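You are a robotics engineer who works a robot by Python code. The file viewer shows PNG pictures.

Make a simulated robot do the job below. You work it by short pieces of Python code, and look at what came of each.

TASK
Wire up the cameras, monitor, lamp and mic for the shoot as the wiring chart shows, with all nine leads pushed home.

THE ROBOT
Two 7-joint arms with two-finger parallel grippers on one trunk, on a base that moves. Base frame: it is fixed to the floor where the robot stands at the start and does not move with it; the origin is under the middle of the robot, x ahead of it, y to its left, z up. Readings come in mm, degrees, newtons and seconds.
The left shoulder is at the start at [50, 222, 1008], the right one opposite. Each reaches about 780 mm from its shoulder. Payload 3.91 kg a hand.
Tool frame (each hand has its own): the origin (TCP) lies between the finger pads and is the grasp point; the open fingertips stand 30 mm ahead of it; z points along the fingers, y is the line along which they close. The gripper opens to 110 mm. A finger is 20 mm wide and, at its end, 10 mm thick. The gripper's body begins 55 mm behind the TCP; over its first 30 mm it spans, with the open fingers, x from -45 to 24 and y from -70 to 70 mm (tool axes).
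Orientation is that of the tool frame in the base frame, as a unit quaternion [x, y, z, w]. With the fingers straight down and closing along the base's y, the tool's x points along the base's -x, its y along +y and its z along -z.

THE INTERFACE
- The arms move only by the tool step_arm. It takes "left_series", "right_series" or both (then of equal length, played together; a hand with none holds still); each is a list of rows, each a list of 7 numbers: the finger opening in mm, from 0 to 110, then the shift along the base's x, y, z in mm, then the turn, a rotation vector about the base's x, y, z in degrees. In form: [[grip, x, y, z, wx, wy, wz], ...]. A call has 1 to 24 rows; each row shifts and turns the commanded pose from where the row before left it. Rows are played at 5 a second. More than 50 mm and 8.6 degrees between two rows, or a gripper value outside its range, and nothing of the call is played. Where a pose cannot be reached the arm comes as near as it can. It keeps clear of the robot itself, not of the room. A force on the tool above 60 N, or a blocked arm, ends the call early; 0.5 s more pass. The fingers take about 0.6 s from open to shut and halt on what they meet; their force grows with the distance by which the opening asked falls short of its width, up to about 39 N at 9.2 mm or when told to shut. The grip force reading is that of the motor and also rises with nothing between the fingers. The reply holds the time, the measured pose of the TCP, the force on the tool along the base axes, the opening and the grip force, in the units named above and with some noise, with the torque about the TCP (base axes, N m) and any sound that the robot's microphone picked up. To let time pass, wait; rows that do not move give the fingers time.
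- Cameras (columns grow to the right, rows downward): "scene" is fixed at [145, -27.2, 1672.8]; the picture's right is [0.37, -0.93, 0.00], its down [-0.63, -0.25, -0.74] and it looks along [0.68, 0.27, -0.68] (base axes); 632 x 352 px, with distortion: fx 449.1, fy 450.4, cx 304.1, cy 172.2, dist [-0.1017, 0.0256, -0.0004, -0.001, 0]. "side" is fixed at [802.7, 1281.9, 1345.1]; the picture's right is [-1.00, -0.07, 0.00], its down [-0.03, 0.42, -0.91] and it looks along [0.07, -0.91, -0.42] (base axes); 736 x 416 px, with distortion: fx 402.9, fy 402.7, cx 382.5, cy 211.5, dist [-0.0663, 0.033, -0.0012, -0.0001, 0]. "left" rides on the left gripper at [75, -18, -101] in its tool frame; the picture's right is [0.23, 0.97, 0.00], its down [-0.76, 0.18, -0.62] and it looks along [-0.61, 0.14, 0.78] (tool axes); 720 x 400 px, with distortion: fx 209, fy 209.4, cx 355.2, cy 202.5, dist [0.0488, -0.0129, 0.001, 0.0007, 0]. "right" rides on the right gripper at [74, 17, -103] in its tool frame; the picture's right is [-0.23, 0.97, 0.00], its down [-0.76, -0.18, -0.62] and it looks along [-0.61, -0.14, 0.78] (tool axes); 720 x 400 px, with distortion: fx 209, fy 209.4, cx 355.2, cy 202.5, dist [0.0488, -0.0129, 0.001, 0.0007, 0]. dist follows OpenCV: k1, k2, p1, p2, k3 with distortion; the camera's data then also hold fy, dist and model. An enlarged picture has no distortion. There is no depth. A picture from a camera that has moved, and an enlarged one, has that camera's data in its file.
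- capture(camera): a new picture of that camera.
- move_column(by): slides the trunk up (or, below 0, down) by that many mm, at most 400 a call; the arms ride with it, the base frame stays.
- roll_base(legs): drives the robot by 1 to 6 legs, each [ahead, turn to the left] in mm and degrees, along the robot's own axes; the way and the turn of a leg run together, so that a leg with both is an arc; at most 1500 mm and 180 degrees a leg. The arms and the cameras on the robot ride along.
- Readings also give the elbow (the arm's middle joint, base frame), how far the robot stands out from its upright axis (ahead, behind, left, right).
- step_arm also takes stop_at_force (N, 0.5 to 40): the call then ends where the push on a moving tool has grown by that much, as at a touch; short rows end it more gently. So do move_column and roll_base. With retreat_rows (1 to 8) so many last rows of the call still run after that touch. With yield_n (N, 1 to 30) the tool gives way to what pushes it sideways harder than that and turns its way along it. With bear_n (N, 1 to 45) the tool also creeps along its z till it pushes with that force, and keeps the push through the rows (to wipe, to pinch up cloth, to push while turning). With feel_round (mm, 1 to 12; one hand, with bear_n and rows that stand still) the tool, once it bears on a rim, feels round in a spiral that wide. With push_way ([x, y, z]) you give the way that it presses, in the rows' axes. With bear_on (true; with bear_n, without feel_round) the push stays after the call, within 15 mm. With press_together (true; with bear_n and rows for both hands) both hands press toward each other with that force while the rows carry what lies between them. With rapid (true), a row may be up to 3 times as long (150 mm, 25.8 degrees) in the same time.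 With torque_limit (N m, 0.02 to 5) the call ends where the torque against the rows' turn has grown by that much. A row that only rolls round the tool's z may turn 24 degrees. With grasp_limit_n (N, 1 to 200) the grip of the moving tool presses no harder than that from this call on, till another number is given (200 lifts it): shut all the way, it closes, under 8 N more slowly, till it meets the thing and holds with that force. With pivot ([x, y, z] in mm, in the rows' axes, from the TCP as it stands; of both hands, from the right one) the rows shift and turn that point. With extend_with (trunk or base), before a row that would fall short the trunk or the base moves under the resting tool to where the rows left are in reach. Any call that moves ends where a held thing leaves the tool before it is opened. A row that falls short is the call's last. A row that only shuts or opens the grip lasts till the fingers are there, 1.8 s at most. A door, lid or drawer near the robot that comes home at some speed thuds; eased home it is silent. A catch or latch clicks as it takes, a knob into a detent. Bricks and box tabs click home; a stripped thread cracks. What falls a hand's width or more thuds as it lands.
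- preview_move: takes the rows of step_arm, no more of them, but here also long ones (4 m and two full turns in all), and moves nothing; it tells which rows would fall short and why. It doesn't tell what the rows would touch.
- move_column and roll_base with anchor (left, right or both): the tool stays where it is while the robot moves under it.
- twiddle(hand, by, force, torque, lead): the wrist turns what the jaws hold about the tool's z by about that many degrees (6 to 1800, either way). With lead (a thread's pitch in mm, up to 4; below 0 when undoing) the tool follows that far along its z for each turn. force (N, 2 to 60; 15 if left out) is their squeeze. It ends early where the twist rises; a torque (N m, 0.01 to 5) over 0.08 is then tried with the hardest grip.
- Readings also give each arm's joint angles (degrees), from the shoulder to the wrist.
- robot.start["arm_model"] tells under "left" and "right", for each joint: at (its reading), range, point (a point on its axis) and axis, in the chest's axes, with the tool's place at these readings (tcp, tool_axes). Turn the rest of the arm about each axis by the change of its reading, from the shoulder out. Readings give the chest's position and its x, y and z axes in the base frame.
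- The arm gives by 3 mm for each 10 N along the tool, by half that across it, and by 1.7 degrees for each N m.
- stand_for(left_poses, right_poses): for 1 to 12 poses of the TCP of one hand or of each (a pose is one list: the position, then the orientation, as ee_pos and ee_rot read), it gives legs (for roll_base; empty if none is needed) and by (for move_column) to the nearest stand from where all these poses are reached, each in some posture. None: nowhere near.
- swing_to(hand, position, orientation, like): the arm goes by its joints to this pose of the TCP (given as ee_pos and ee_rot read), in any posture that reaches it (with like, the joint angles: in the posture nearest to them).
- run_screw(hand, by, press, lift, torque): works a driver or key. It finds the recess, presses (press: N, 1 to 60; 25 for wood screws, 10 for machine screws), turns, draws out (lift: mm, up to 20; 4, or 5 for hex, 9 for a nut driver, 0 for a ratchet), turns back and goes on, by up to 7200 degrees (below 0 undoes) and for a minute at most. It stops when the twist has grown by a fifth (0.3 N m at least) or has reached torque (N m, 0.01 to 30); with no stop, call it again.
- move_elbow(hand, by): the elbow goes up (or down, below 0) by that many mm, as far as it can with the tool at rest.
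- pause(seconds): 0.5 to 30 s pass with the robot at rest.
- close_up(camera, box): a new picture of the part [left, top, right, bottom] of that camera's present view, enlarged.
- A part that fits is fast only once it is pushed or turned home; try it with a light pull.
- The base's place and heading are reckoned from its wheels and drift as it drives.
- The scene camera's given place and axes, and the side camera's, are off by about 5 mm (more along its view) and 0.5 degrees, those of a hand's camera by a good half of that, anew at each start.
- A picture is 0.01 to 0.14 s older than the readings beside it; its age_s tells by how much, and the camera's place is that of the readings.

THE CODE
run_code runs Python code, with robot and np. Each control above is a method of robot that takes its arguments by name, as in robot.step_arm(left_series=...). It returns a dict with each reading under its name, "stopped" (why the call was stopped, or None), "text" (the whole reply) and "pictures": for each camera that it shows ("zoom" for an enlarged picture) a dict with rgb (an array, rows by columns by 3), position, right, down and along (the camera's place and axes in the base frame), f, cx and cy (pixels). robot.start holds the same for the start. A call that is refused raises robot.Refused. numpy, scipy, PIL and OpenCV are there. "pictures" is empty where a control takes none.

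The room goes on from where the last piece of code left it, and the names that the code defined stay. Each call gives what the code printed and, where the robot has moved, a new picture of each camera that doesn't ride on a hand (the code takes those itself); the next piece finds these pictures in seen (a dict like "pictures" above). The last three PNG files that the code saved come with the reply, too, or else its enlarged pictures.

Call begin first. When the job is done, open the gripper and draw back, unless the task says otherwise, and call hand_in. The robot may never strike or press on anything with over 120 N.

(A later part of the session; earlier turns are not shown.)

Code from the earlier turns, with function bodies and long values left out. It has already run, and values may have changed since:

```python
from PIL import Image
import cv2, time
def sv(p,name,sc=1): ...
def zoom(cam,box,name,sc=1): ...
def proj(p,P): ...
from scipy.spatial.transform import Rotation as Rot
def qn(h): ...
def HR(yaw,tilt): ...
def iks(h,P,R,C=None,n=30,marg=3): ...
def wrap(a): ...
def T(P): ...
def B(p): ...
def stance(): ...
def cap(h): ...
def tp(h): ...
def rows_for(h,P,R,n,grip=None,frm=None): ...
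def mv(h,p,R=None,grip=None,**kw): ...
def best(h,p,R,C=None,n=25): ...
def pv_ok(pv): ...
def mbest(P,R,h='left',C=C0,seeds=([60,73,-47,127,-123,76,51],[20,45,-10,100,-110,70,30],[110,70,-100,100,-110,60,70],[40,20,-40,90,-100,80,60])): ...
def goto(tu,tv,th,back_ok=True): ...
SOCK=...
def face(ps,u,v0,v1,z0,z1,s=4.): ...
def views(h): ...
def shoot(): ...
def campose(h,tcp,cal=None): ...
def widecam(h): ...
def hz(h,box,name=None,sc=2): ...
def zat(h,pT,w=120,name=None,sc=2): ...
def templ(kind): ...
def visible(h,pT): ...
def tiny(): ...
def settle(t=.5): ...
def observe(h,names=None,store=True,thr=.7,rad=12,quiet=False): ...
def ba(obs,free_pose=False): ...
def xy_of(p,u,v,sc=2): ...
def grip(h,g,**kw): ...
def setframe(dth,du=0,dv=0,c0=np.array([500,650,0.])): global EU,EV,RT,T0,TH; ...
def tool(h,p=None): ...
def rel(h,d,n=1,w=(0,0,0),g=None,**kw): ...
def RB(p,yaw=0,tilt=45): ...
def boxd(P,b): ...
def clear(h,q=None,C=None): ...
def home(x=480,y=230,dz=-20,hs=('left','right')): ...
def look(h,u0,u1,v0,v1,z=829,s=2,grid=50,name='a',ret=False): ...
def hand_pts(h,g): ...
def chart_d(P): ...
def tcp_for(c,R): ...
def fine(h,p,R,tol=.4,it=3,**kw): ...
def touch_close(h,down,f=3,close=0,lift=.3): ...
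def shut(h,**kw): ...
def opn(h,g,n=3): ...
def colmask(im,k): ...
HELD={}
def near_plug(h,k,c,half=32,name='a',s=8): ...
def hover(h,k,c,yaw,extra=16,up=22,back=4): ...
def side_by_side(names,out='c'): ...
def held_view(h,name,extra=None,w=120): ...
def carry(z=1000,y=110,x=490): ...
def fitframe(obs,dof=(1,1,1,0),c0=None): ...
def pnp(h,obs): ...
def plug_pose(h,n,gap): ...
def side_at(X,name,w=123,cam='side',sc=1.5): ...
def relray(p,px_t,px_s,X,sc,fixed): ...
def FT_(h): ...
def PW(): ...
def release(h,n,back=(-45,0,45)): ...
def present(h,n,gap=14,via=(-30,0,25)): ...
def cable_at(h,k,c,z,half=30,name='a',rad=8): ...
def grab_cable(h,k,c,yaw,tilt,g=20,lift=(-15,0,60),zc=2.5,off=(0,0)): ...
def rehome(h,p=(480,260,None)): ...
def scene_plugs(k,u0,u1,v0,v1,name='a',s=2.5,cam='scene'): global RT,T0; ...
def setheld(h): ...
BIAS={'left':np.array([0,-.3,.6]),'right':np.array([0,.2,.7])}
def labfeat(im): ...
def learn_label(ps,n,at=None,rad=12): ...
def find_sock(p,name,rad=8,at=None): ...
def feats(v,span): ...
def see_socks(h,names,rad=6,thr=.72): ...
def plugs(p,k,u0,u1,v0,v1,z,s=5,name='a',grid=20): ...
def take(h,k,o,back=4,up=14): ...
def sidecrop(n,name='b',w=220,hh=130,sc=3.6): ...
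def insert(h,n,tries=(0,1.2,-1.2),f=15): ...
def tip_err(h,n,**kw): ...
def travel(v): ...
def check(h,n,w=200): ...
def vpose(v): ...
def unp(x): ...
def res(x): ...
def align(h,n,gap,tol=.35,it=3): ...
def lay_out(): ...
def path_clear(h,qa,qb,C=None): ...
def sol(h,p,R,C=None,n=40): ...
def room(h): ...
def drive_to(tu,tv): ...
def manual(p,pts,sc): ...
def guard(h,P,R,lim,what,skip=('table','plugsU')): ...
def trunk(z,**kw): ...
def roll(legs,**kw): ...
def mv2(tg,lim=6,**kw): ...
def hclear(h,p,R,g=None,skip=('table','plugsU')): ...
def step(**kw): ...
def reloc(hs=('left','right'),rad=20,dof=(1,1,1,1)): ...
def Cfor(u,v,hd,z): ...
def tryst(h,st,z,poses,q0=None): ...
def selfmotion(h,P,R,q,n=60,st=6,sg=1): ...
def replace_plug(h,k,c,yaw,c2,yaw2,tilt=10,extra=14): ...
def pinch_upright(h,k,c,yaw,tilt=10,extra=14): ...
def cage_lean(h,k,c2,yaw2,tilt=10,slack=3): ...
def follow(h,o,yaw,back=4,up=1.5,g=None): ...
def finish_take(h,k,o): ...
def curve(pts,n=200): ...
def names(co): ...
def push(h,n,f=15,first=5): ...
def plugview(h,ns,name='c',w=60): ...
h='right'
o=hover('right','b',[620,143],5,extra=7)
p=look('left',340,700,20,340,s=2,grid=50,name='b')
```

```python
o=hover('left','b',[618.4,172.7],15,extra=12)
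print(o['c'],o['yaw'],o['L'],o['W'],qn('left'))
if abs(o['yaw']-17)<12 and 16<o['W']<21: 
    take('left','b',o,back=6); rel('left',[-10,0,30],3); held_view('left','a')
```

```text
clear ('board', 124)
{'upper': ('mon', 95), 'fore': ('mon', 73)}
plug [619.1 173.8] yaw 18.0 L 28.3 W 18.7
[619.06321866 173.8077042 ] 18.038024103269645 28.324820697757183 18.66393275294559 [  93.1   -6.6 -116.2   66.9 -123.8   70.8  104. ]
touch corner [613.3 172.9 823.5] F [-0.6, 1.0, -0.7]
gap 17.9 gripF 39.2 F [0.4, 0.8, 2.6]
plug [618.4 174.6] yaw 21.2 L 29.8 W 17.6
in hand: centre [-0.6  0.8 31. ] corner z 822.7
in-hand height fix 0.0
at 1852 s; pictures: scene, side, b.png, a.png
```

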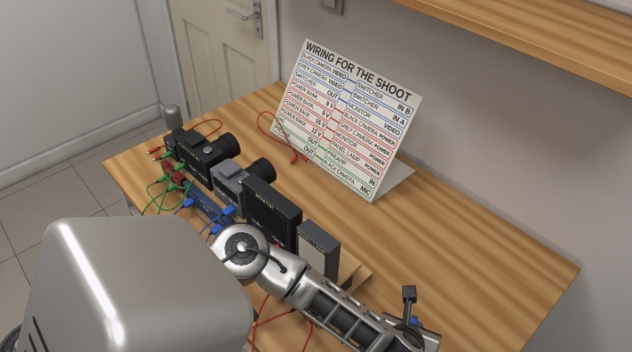

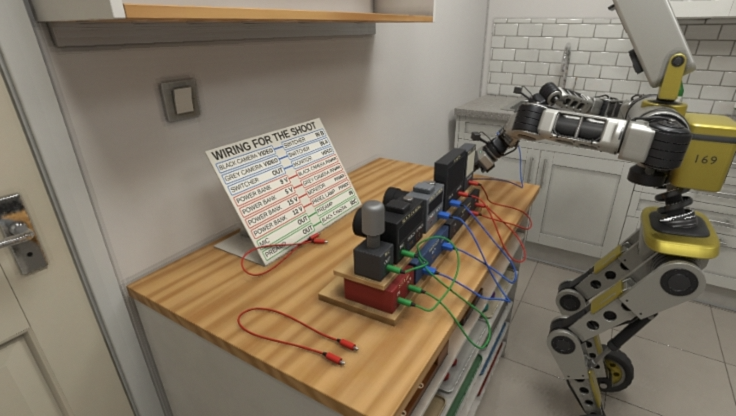

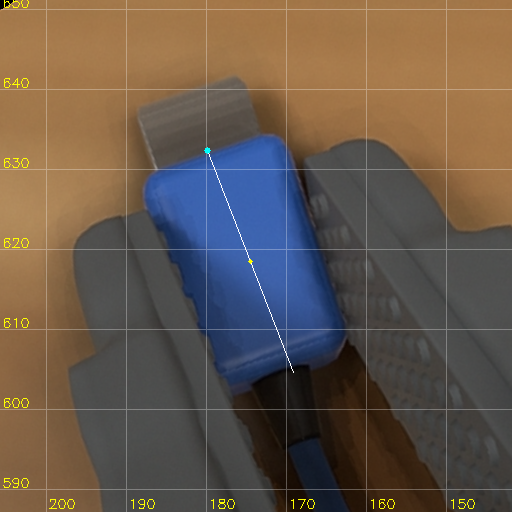

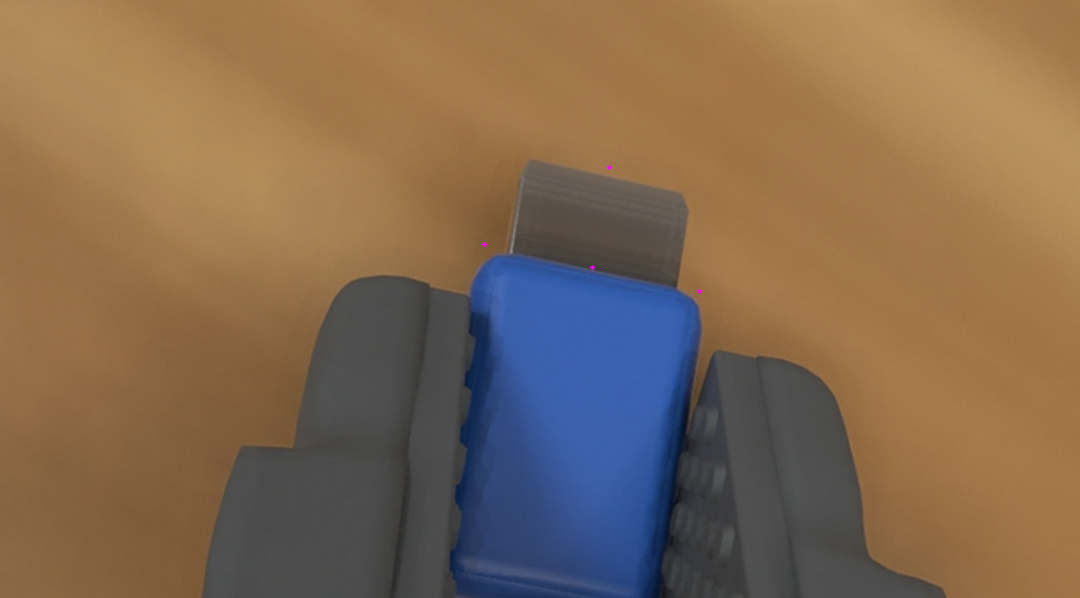

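```python
mv('left',[510,190,960],HR(5,45),sp=14)
mv2({'left':([460,270,1060],HR(-20,45)),'right':([510,50,1060],HR(15,45))},sp=14)
try: travel(765)
except RuntimeError as ex:
    print(ex); reloc(rad=40)
reloc(); print(stance(),tp('left')[0],tp('right')[0])
p=cap('left'); sv(p,'a.png',2); zoom('side',[380,200,540,340],'b',1)
```

```text
stance [-1.265e+02  7.708e+02  5.000e-01]
reloc: too few landmarks
reloc [ -1.24   0.83 -12.62  23.64] n 10 good 1
Traceback (most recent call last):
  File "code197", line 5, in <module>
    print(ex); reloc(rad=40)
               ~~~~~^^^^^^^^
  File "code127", line 7, in reloc
    if g<4: raise RuntimeError('reloc failed')
            ^^^^^^^^^^^^^^^^^^^^^^^^^^^^^^^^^^
RuntimeError: reloc failed
at 1876 s; pictures: scene, side, 2692_zoom.png, 2693_zoom.png, 2694_zoom.png
```

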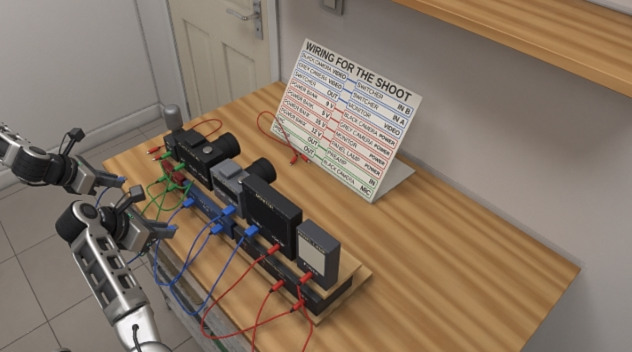

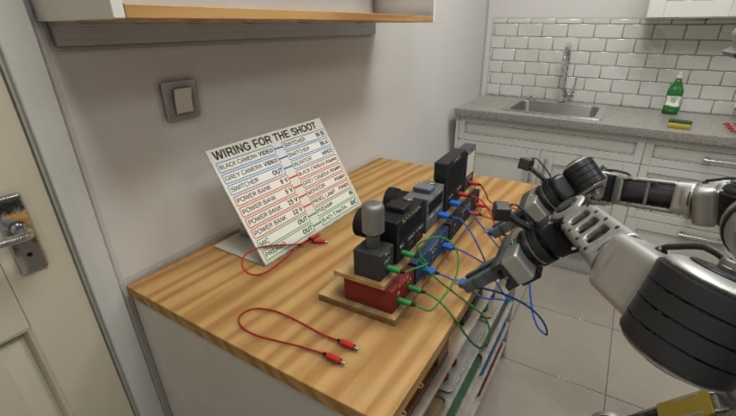

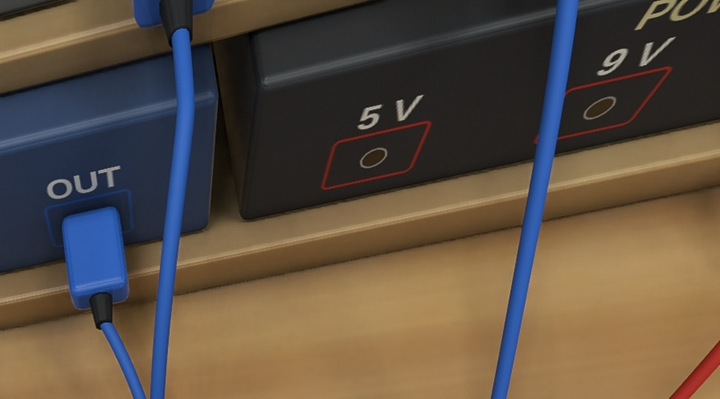

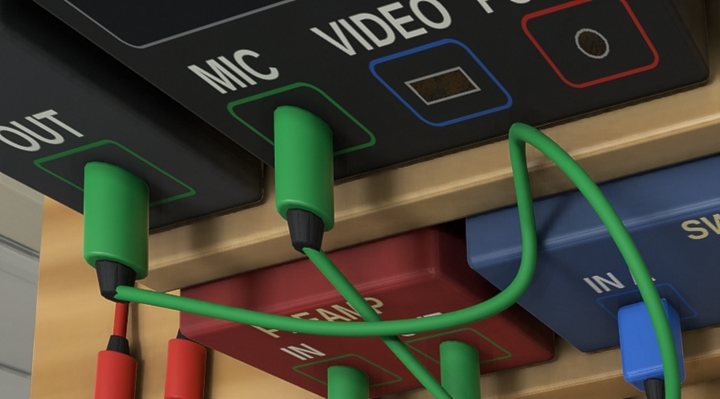

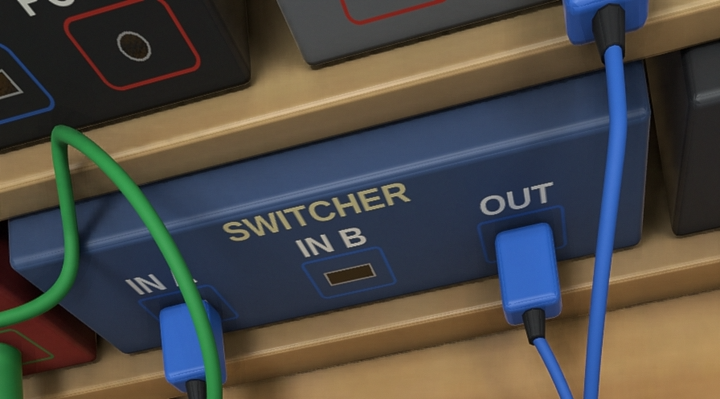

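```python
pr=hz('right',[150,0,570,233],'a',2)
im=np.array(Image.open('a.png'))
for n in ['bc_vid','bc_pow','gc_pow','inB','5V','9V']:
    q=proj(pr,B(np.array(SOCK[n][:3])))*2; cv2.circle(im,(int(q[0]),int(q[1])),4,(255,0,255),-1); cv2.putText(im,n,(int(q[0])+5,int(q[1])),0,.6,(255,255,0),1)
Image.fromarray(im).save('a.png')
```

```text
at 1876 s; pictures: a.png
```

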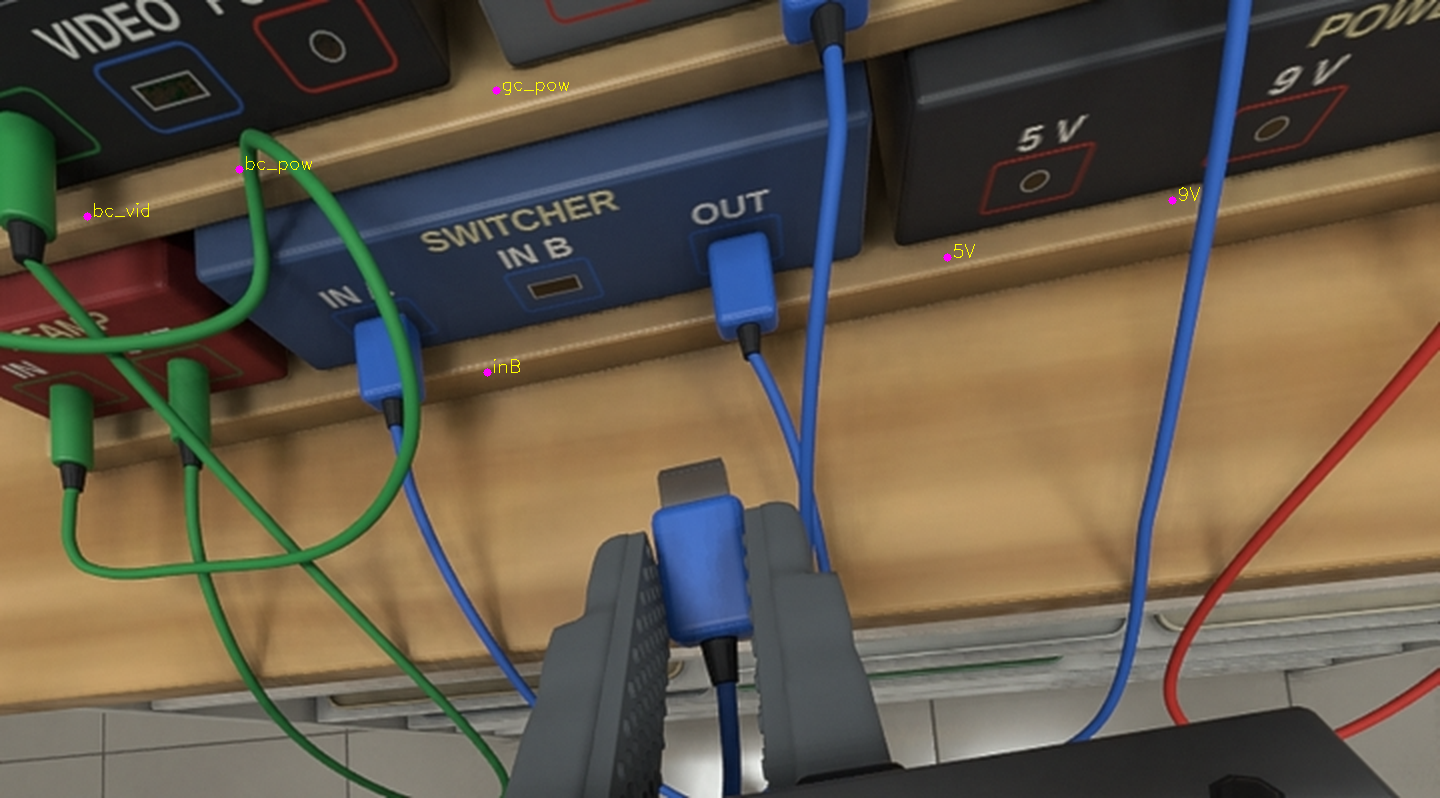

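```python
manual(pr,{'bc_vid':(171,90),'bc_pow':(327,46),'inB':(555,287),'5V':(1035,181),'9V':(1273,128)},2)
reloc(); reloc(); print(stance(),tp('left')[0],tp('right')[0]); tiny()
```

```text
[ -2.58  21.64 -27.74] 4.9
reloc [-0.01 -2.11 -0.1   2.26] n 20 good 15
reloc [ 0.   -0.09 -0.06  2.32] n 21 good 16
(np.float64(-150.4), np.float64(769.4), np.float64(3.0)) [337.79321203 906.30661942 951.2       ] [347.1667774  687.89419699 950.2       ]
at 1876 s; pictures: t.png
```

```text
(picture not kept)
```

```python
mv2({'left':([335,950,985],HR(0,45)),'right':([360,725,975],HR(0,45))},sp=14)
BIAS['right'][2]=0
present('right','inB',gap=18)
print(align('right','inB',3,tol=.5,it=2)); check('right','inB')
```

```text
tip-socket [-18.     0.94   3.96] ypr [ 0.  -0.6  0. ] corr [-1.4 -0.7 -0.1] res 0.21 sdz 0.3 n 6 
tip-socket [-5.67  0.32  1.47] ypr [0.  0.1 0. ] corr [-1.5 -0.8 -0.5] res 0.38 sdz 0.25 n 7 
tip-socket [-2.45  0.23  0.04] ypr [0.  0.1 0.1] corr [-1.5 -0.2 -0.8] res 0.33 sdz 0.25 n 7 
[-2.44675334  0.23441215  0.03648958]
at 1884 s; pictures: scene, side, c.png
```

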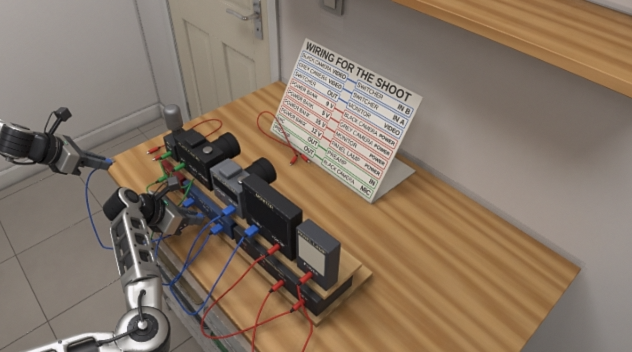

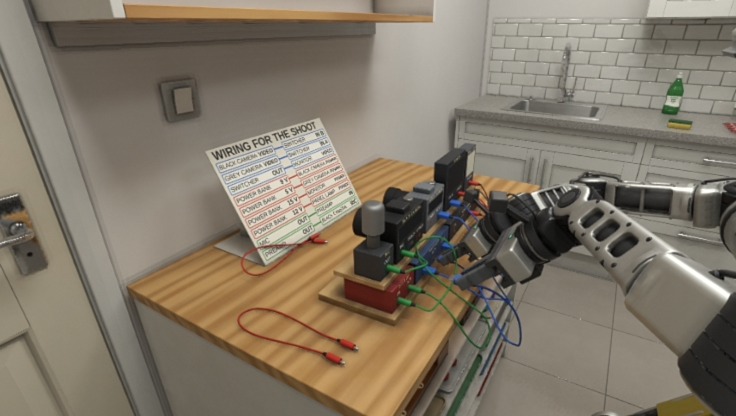

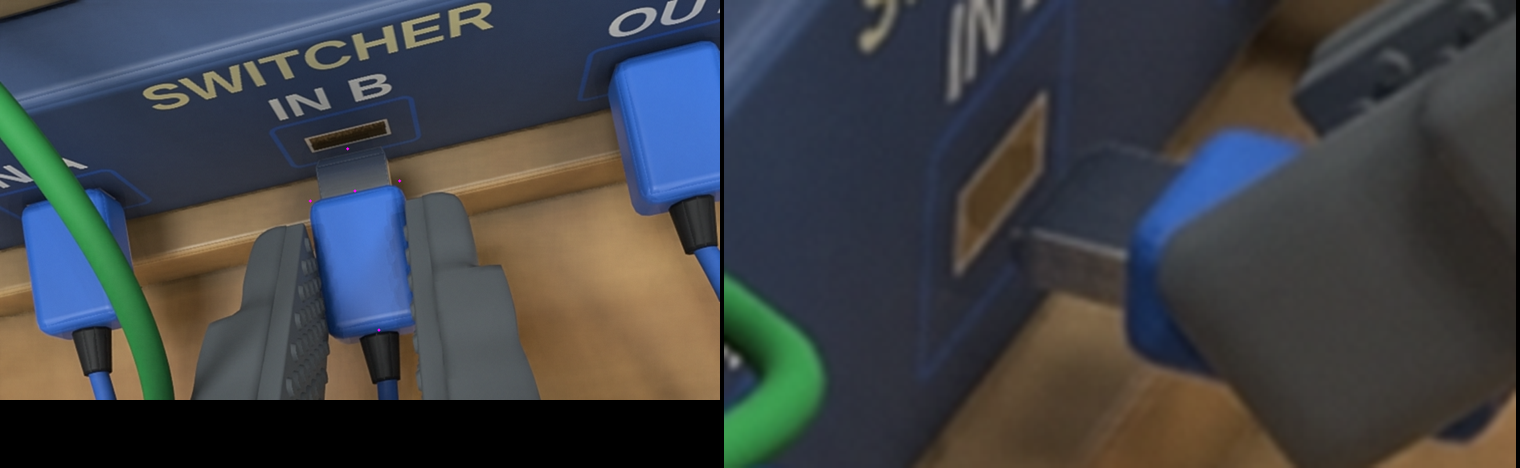

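```python
ok=insert('right','inB'); check('right','inB')
```

```text
tip-socket [-2.55  0.17  0.09] ypr [0.  0.1 0. ] corr [-1.6 -0.2 -0.7] res 0.32 sdz 0.24 n 7 
tip-socket [1.28 0.14 0.71] ypr [0.  0.1 0. ] corr [-1.  -0.3 -1.3] res 0.37 sdz 0.26 n 7 
F [-0.3 -0.2  0.3]
NOT IN
tip-socket [-0.93  0.13 -0.75] ypr [0.  0.1 0. ] corr [-1.4 -0.9 -0.2] res 0.37 sdz 0.24 n 7 
tip-socket [-2.98  0.76 -0.91] ypr [0.  0.1 0.1] corr [-0.6 -0.9  0.3] res 0.37 sdz 0.24 n 7 
tip-socket [-2.97 -0.56  0.18] ypr [0.  0.1 0.1] corr [-0.3 -0.7  0.8] res 0.36 sdz 0.25 n 7 
tip-socket [-3.72  0.1   0.17] ypr [0.  0.1 0. ] corr [-0.8 -1.5 -0.2] res 0.43 sdz 0.25 n 7 
tip-socket [ 3.65  0.02 -0.57] ypr [ 0.1 -0.2  0. ] corr [-1.1 -1.8 -0.9] res 0.36 sdz 0.25 n 7 
F [-0.8 -1.3  0.4]
  > heard: snap
tip-socket [10.14  0.08 -0.68] ypr [ 0.2 -0.8 -0.1] corr [-1.6 -1.  -1.3] res 0.34 sdz 0.16 n 7 
F [-14.9  -2.5  -0.4]
RESULT inB snap dz 1.2
at 1898 s; pictures: scene, side, c.png
```

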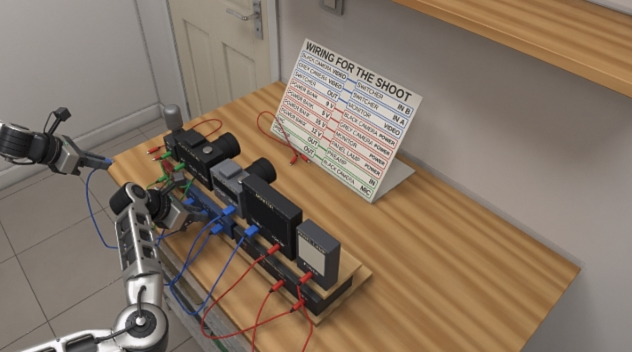

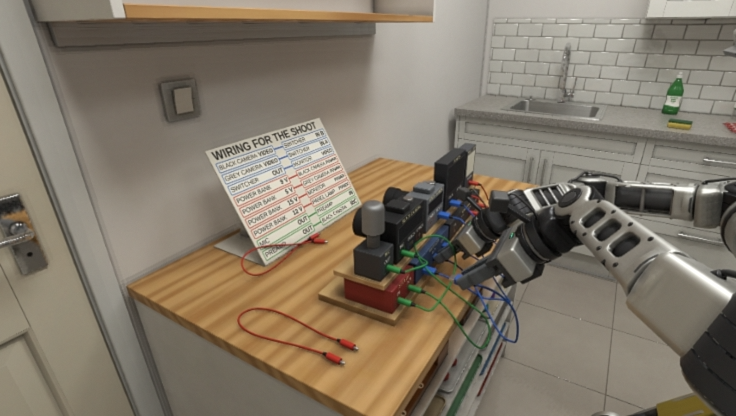

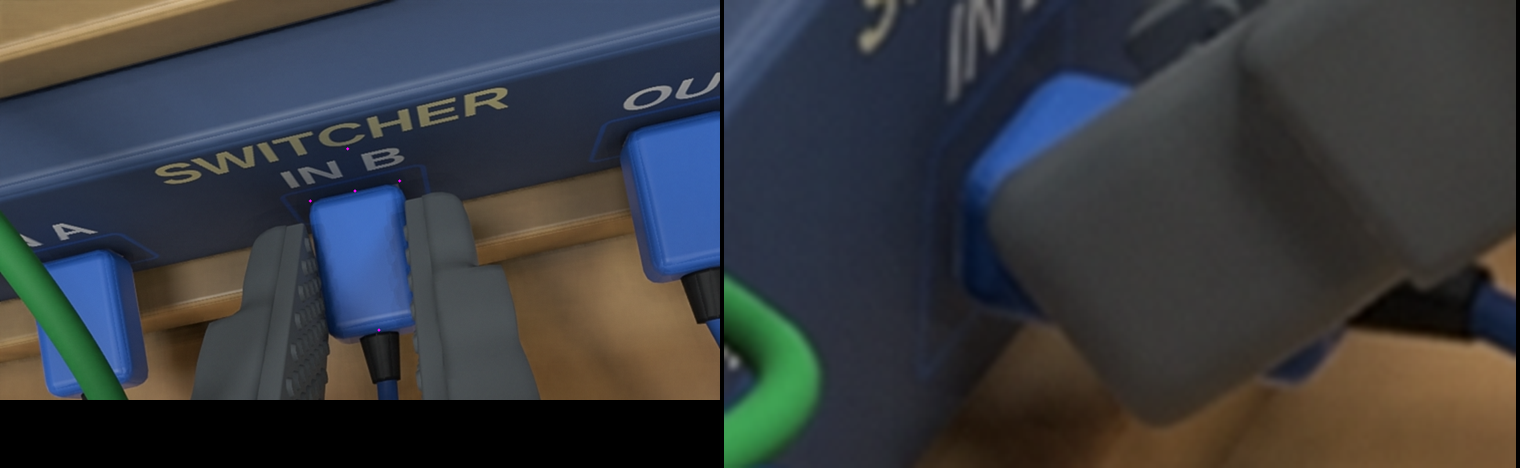

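```python
release('right','inB'); mv('right',[350,720,1000],HR(0,45),sp=14,stop_at_force=5); mv('right',[335,570,1010],HR(0,45),sp=20)
mv('left',[345,830,1020],HR(0,45),sp=14)
BIAS['left'][2]=0
p,R=plug_pose('left','bc_vid',16); mv('left',p+[-10,0,40],R,sp=12); settle()
zat('left',[480,815,927],w=260,name='a',sc=1); zoom('side',[390,200,510,310],'b',1); side_by_side('ab')
```

```text
F before opening [-3.  -1.3 -3.4]
at 1915 s; pictures: scene, side, c.png
```

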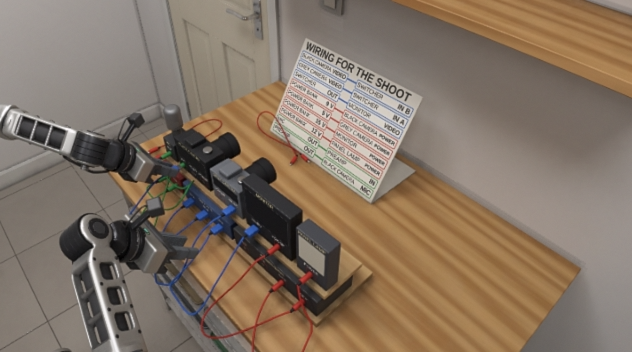

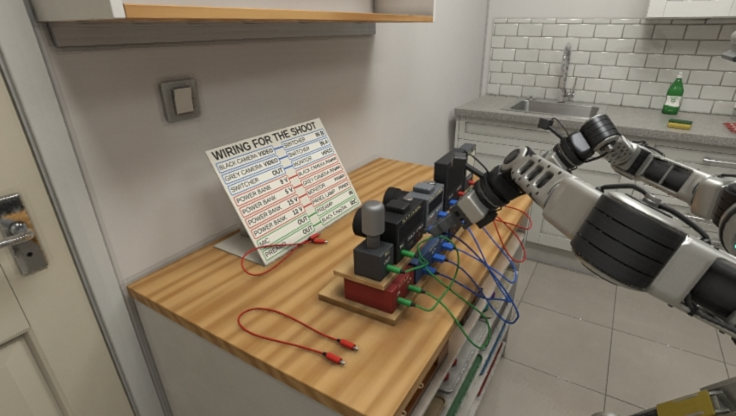

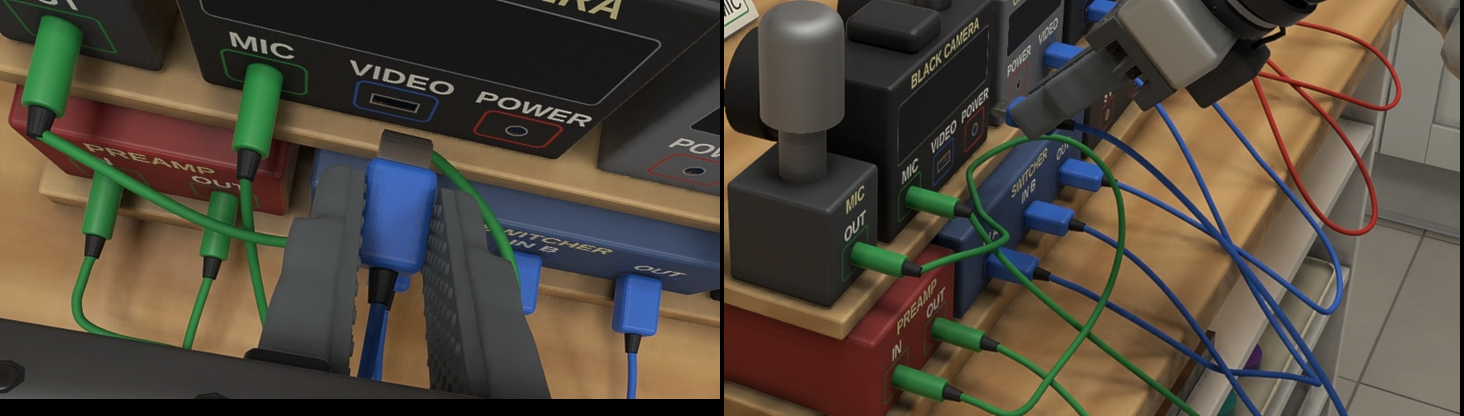

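```python
e,P,Rm=tip_err('left','bc_vid'); w=Rot.from_matrix(R@Rm.T).as_rotvec(degrees=True)
d=-e-[7,0,-38]; d=d-np.cross(np.radians(w),Rm@HELD['left']['tip']); rel('left',d,4,w,stop_at_force=4); settle()
e,P,Rm=tip_err('left','bc_vid'); rel('left',-e-[6,0,0],9,stop_at_force=3); settle(); print(FT_('left'))
zat('left',[480,815,927],w=260,name='a',sc=1); zoom('side',[390,200,510,310],'b',1); side_by_side('ab')
```

```text
tip-socket [-27.53  -2.99  41.5 ] ypr [0.2 0.1 0.6] corr [-2.9  0.9 -0.1] res 0.0 sdz 1.46 n 1 
no sockets seen
tip-socket [-2.96 -1.07 36.62] ypr [-0.2 -0.  -0.3] corr [0. 0. 0.] res 0 sdz 0.0 n 0 
[ 0.4 -0.  -0.5]
at 1920 s; pictures: scene, side, c.png
```

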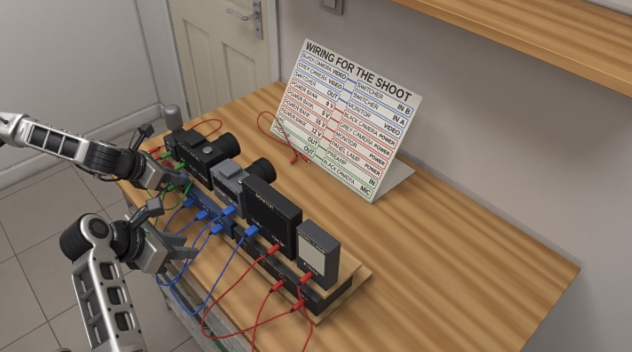

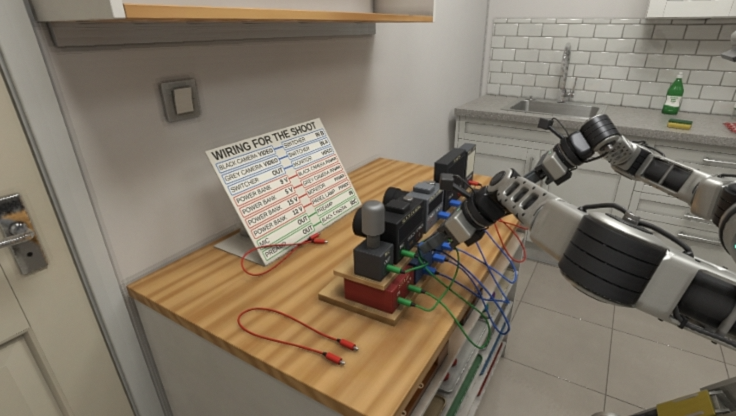

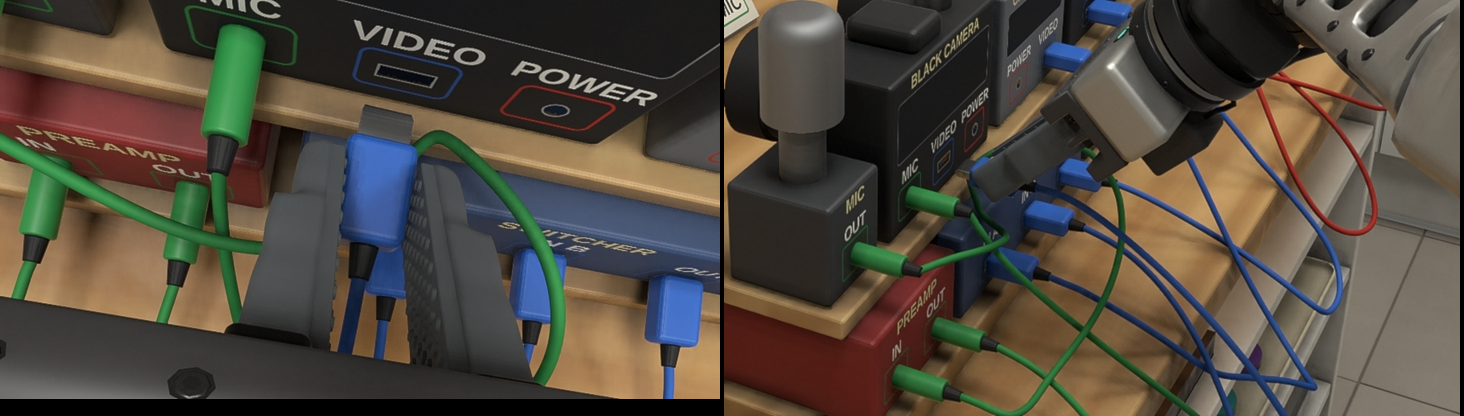

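```python
print(align('left','bc_vid',3,tol=.5,it=2)); check('left','bc_vid')
```

```text
tip-socket [-9.    3.49 -0.29] ypr [-0.1 -0.1 -0.1] corr [-3.   2.2 -0. ] res 0.0 sdz 1.45 n 1 
tip-socket [-2.97 -0.32  0.4 ] ypr [-0.5  0.1 -0.5] corr [-2.9  2.4  0.3] res 0.31 sdz 0.27 n 6 
tip-socket [-2.97 -0.06  0.49] ypr [-0.5  0.  -0.6] corr [-3.   2.6  0.4] res 0.2 sdz 0.43 n 4 
[-2.96922448 -0.06448622  0.49142282]
at 1922 s; pictures: scene, side, c.png
```

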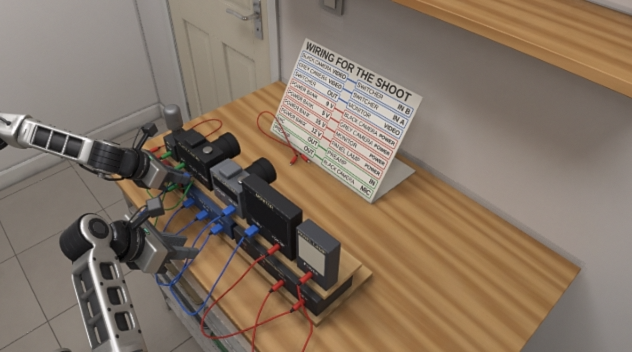

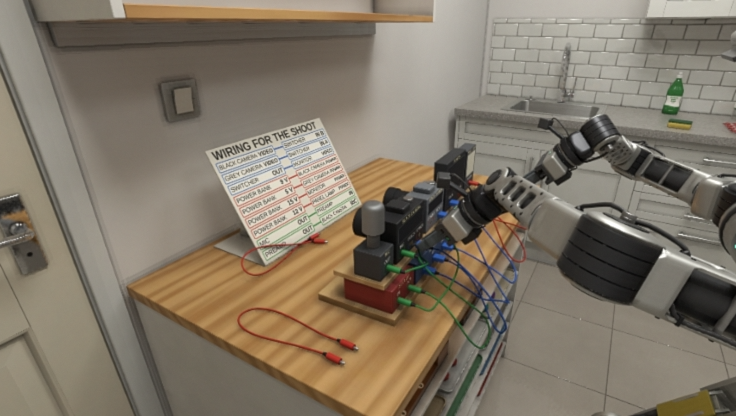

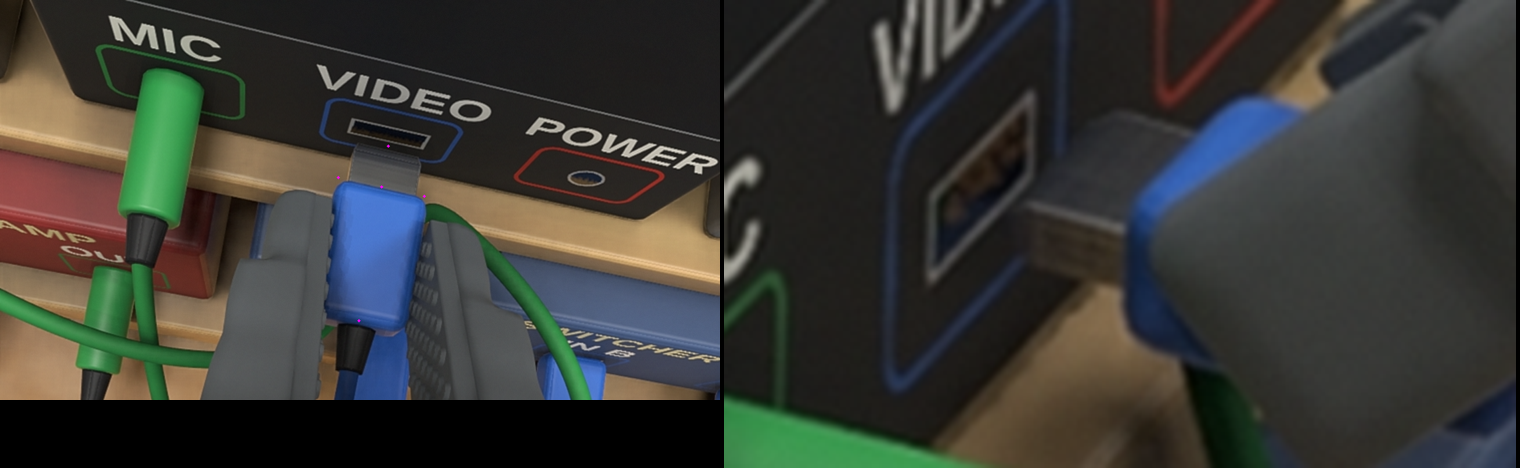

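```python
BIAS['left'][2]=-1.2
ok=insert('left','bc_vid'); check('left','bc_vid')
```

```text
tip-socket [-2.97 -0.06  1.69] ypr [-0.5  0.  -0.6] corr [-3.   2.6  0.4] res 0.2 sdz 0.43 n 4 
tip-socket [-3.63 -0.84 -0.51] ypr [-0.5  0.1 -0.4] corr [-2.7  2.7 -0.1] res 0.27 sdz 0.3 n 7 
no sockets seen
tip-socket [ 2.03 -1.33  0.82] ypr [-0.3  0.  -0.2] corr [0. 0. 0.] res 0 sdz 0.0 n 0 
no sockets seen
tip-socket [-3.69  0.66  0.62] ypr [-0.2 -0.1 -0.2] corr [0. 0. 0.] res 0 sdz 0.0 n 0 
no sockets seen
tip-socket [ 6.87 -1.7   0.82] ypr [-0.3 -0.2 -0.2] corr [0. 0. 0.] res 0 sdz 0.0 n 0 
F [-3.5  0.7  0.1]
  > heard: snap
no sockets seen
tip-socket [13.91 -1.83 -0.47] ypr [-0.2 -0.7 -0.1] corr [0. 0. 0.] res 0 sdz 0.0 n 0 
F [-14.8   1.2   1. ]
RESULT bc_vid snap dz 0
at 1933 s; pictures: scene, side, c.png
```

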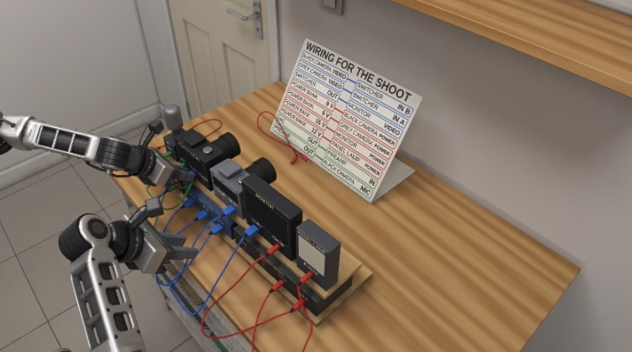

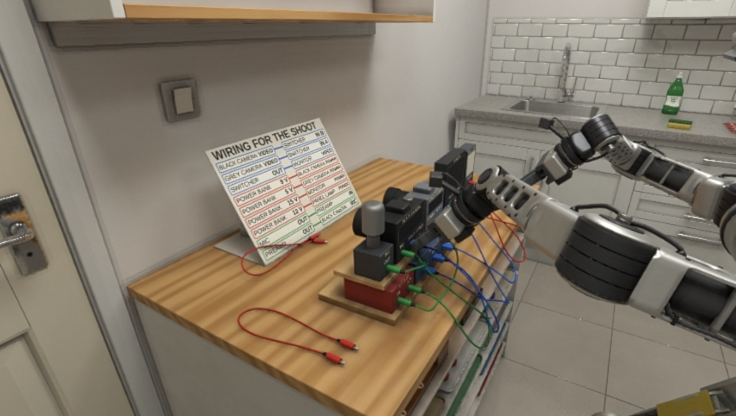

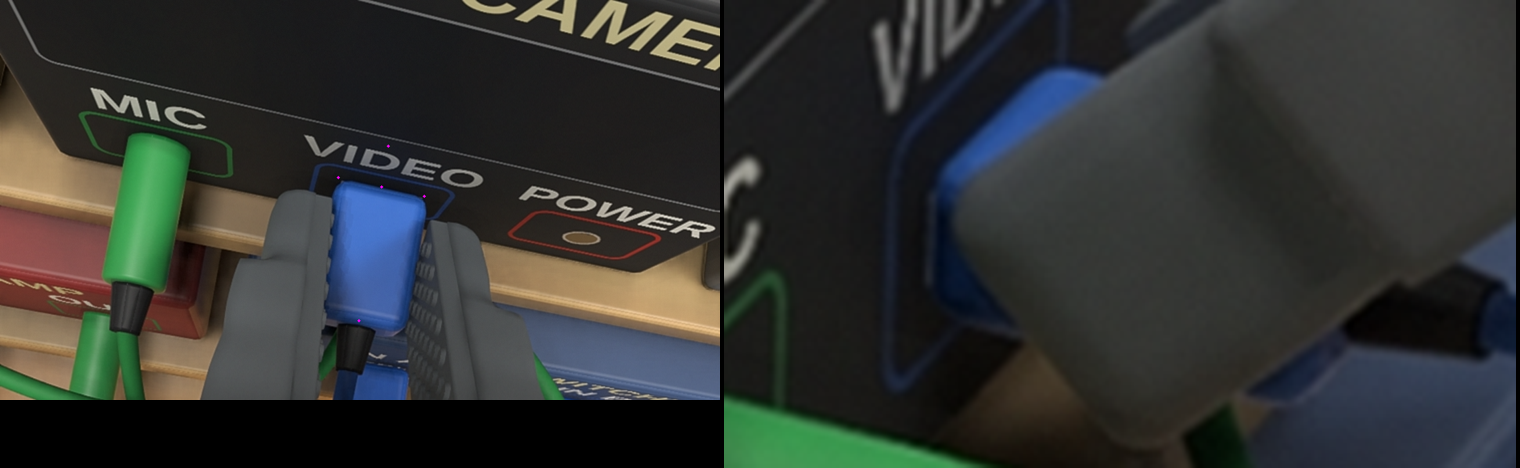

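```python
release('left','bc_vid'); mv('left',[350,830,1030],HR(0,45),sp=14,stop_at_force=5)
p=cap('left'); sv(p,'a.png',2)
```

```text
F before opening [ 0.7 -2.7  2.8]
at 1944 s; pictures: scene, side, a.png
```

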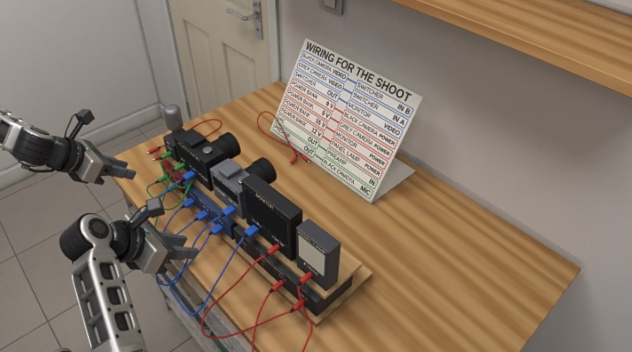

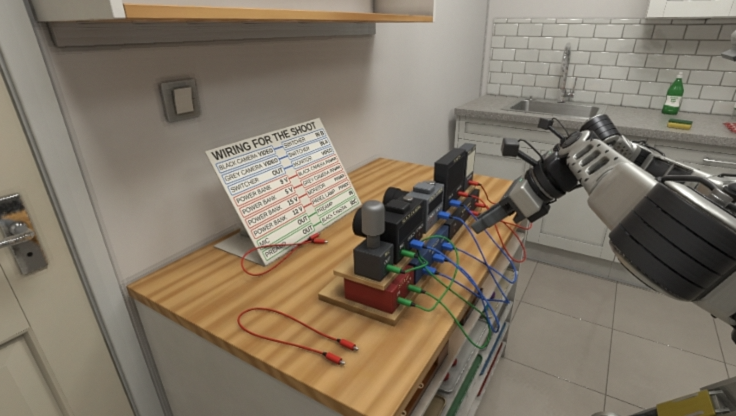

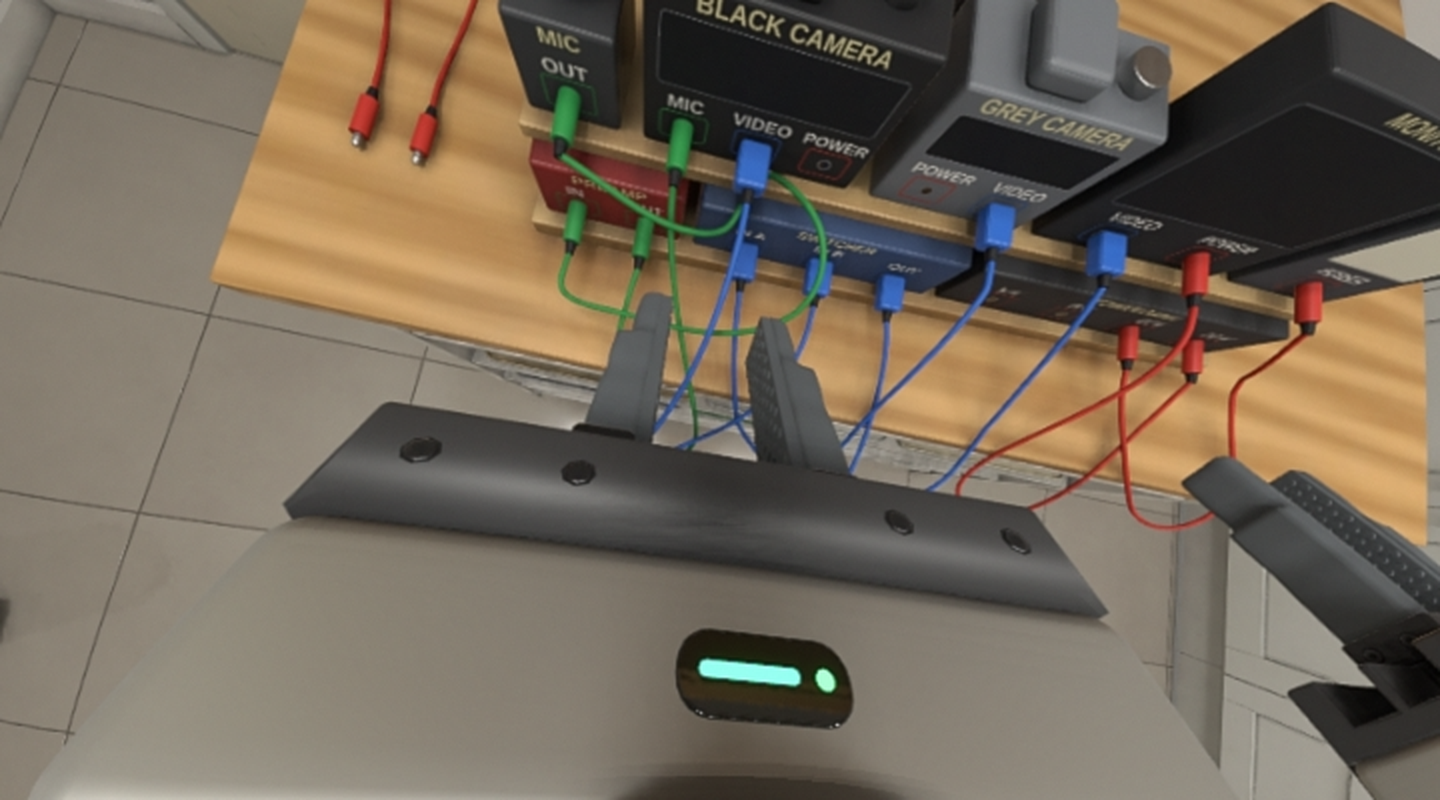

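```python
LASTX={}
def _te(h,n,span=135,verbose=False):
    obs=see_socks(h,feats(SOCK[n][1],span)); H=HELD[h]
    if len(obs)<2 and (h,n) in LASTX:
        x=LASTX[(h,n)]; P,R=tool(h); P=P+x[:3]; R=Rot.from_rotvec(np.radians(x[3:])).as_matrix()@R; mx=0; sd=np.zeros(6); print('(last correction kept)')
    elif not obs: print('no sockets seen'); P,R=tool(h); x=np.zeros(6); mx=0; sd=np.zeros(6)
    else:
        P,R,x,mx,sd=pnp(h,obs)
        if len(obs)>=2: LASTX[(h,n)]=x
    e=P+R@H['tip']-SOCK[n][:3]-BIAS[h]; d=R@H['d']
    print('tip-socket',e.round(2),'ypr',np.degrees([d[1],d[2],-R[2,1]]).round(1),'corr',x[:3].round(1),'res',round(mx,2),'sdz',sd[2].round(2),'n',len(obs),[o['n'] for o in obs] if verbose else '')
    return e,P,R
mv('left',[310,1000,1020],HR(0,45),sp=30)
home(x=450); trunk(1240)
goto(45,960,50); settle()
h='right'
mv(h,[660,920,1130],HR(40,15),grip=20,sp=25); mv(h,[755,910,1020],HR(10,5),sp=18); settle(); print(clear(h),room(h),qn(h),hclear(h,*tp(h)))
look(h,640,900,700,1100,s=3,grid=50,name='a'); zoom('side',[200,180,400,330],'b',1)
```

```text
stance [ 46.5 961.2  50.2]
{'upper': ('mon', 146), 'fore': ('mic', 140)} {'counter': 166, 'wall': 165, 'kitchen': 1556, 'shelf': 75} [ 66.1  79.8 -67.2  73.7 -96.8  84.   33.3] ('cams', 99)
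at 1960 s; pictures: scene, side, a.png, b.png
```

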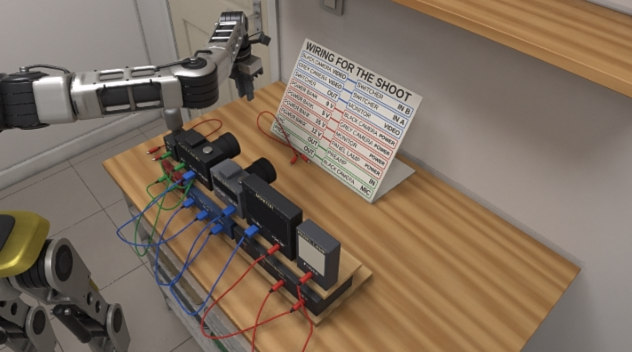

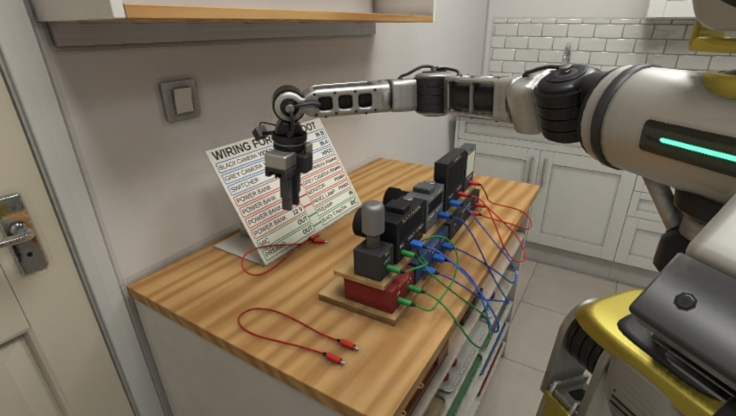

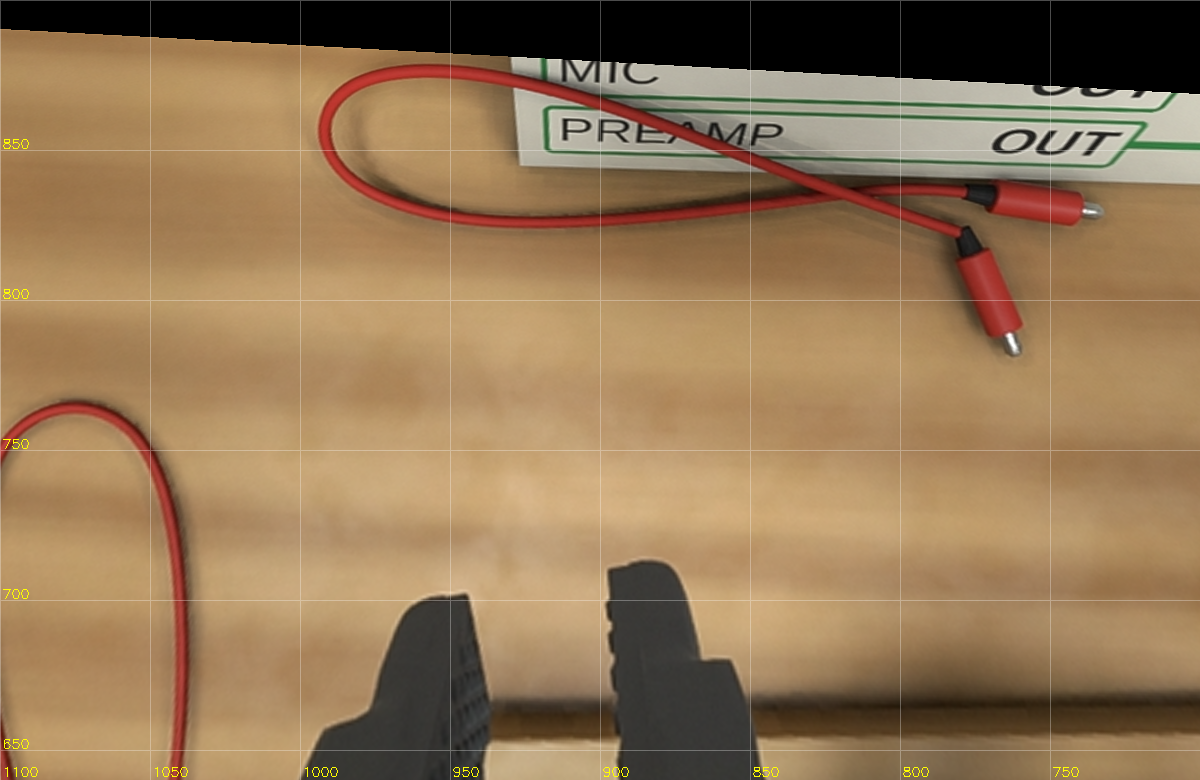

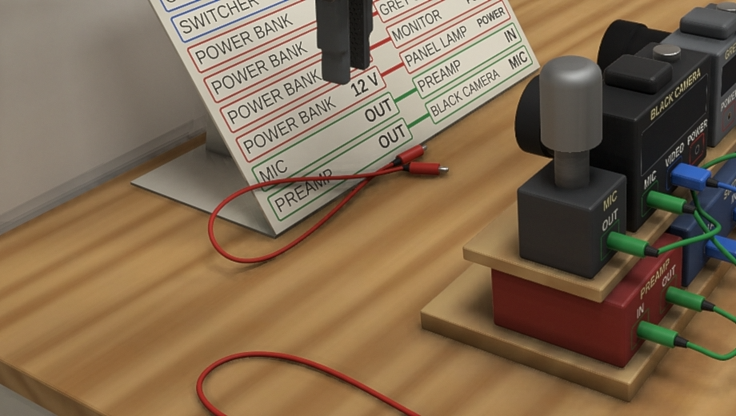

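```python
p1=zat(h,[855,975,840],w=160,name='a',sc=1)
mv(h,[790,990,985],HR(5,20),sp=15); settle(); print(clear(h),room(h),qn(h),hclear(h,*tp(h)))
p2=zat(h,[855,975,840],w=200,name='b',sc=1)
def skel(p,k):
    m=colmask(p['rgb'],k).astype(np.uint8); dt=cv2.distanceTransform(m,cv2.DIST_L2,5); mx=cv2.dilate(dt,np.ones((3,3))); ys,xs=np.nonzero((dt>=mx-.35)&(dt>2.5)); return np.stack([xs,ys],1).astype(float),dt[ys,xs]
for p_ in (p1,p2):
    s_,w_=skel(p_,'r'); print(len(s_))
side_by_side('ab')
```

```text
{'upper': ('mic', 122), 'fore': ('mic', 90)} {'counter': 126, 'wall': 162, 'kitchen': 1602, 'shelf': 125} [  64.2   68.4  -68.9   70.7 -113.2   70.6   49.5] ('chart', 101)
762
1037
at 1963 s; pictures: scene, side, c.png
```

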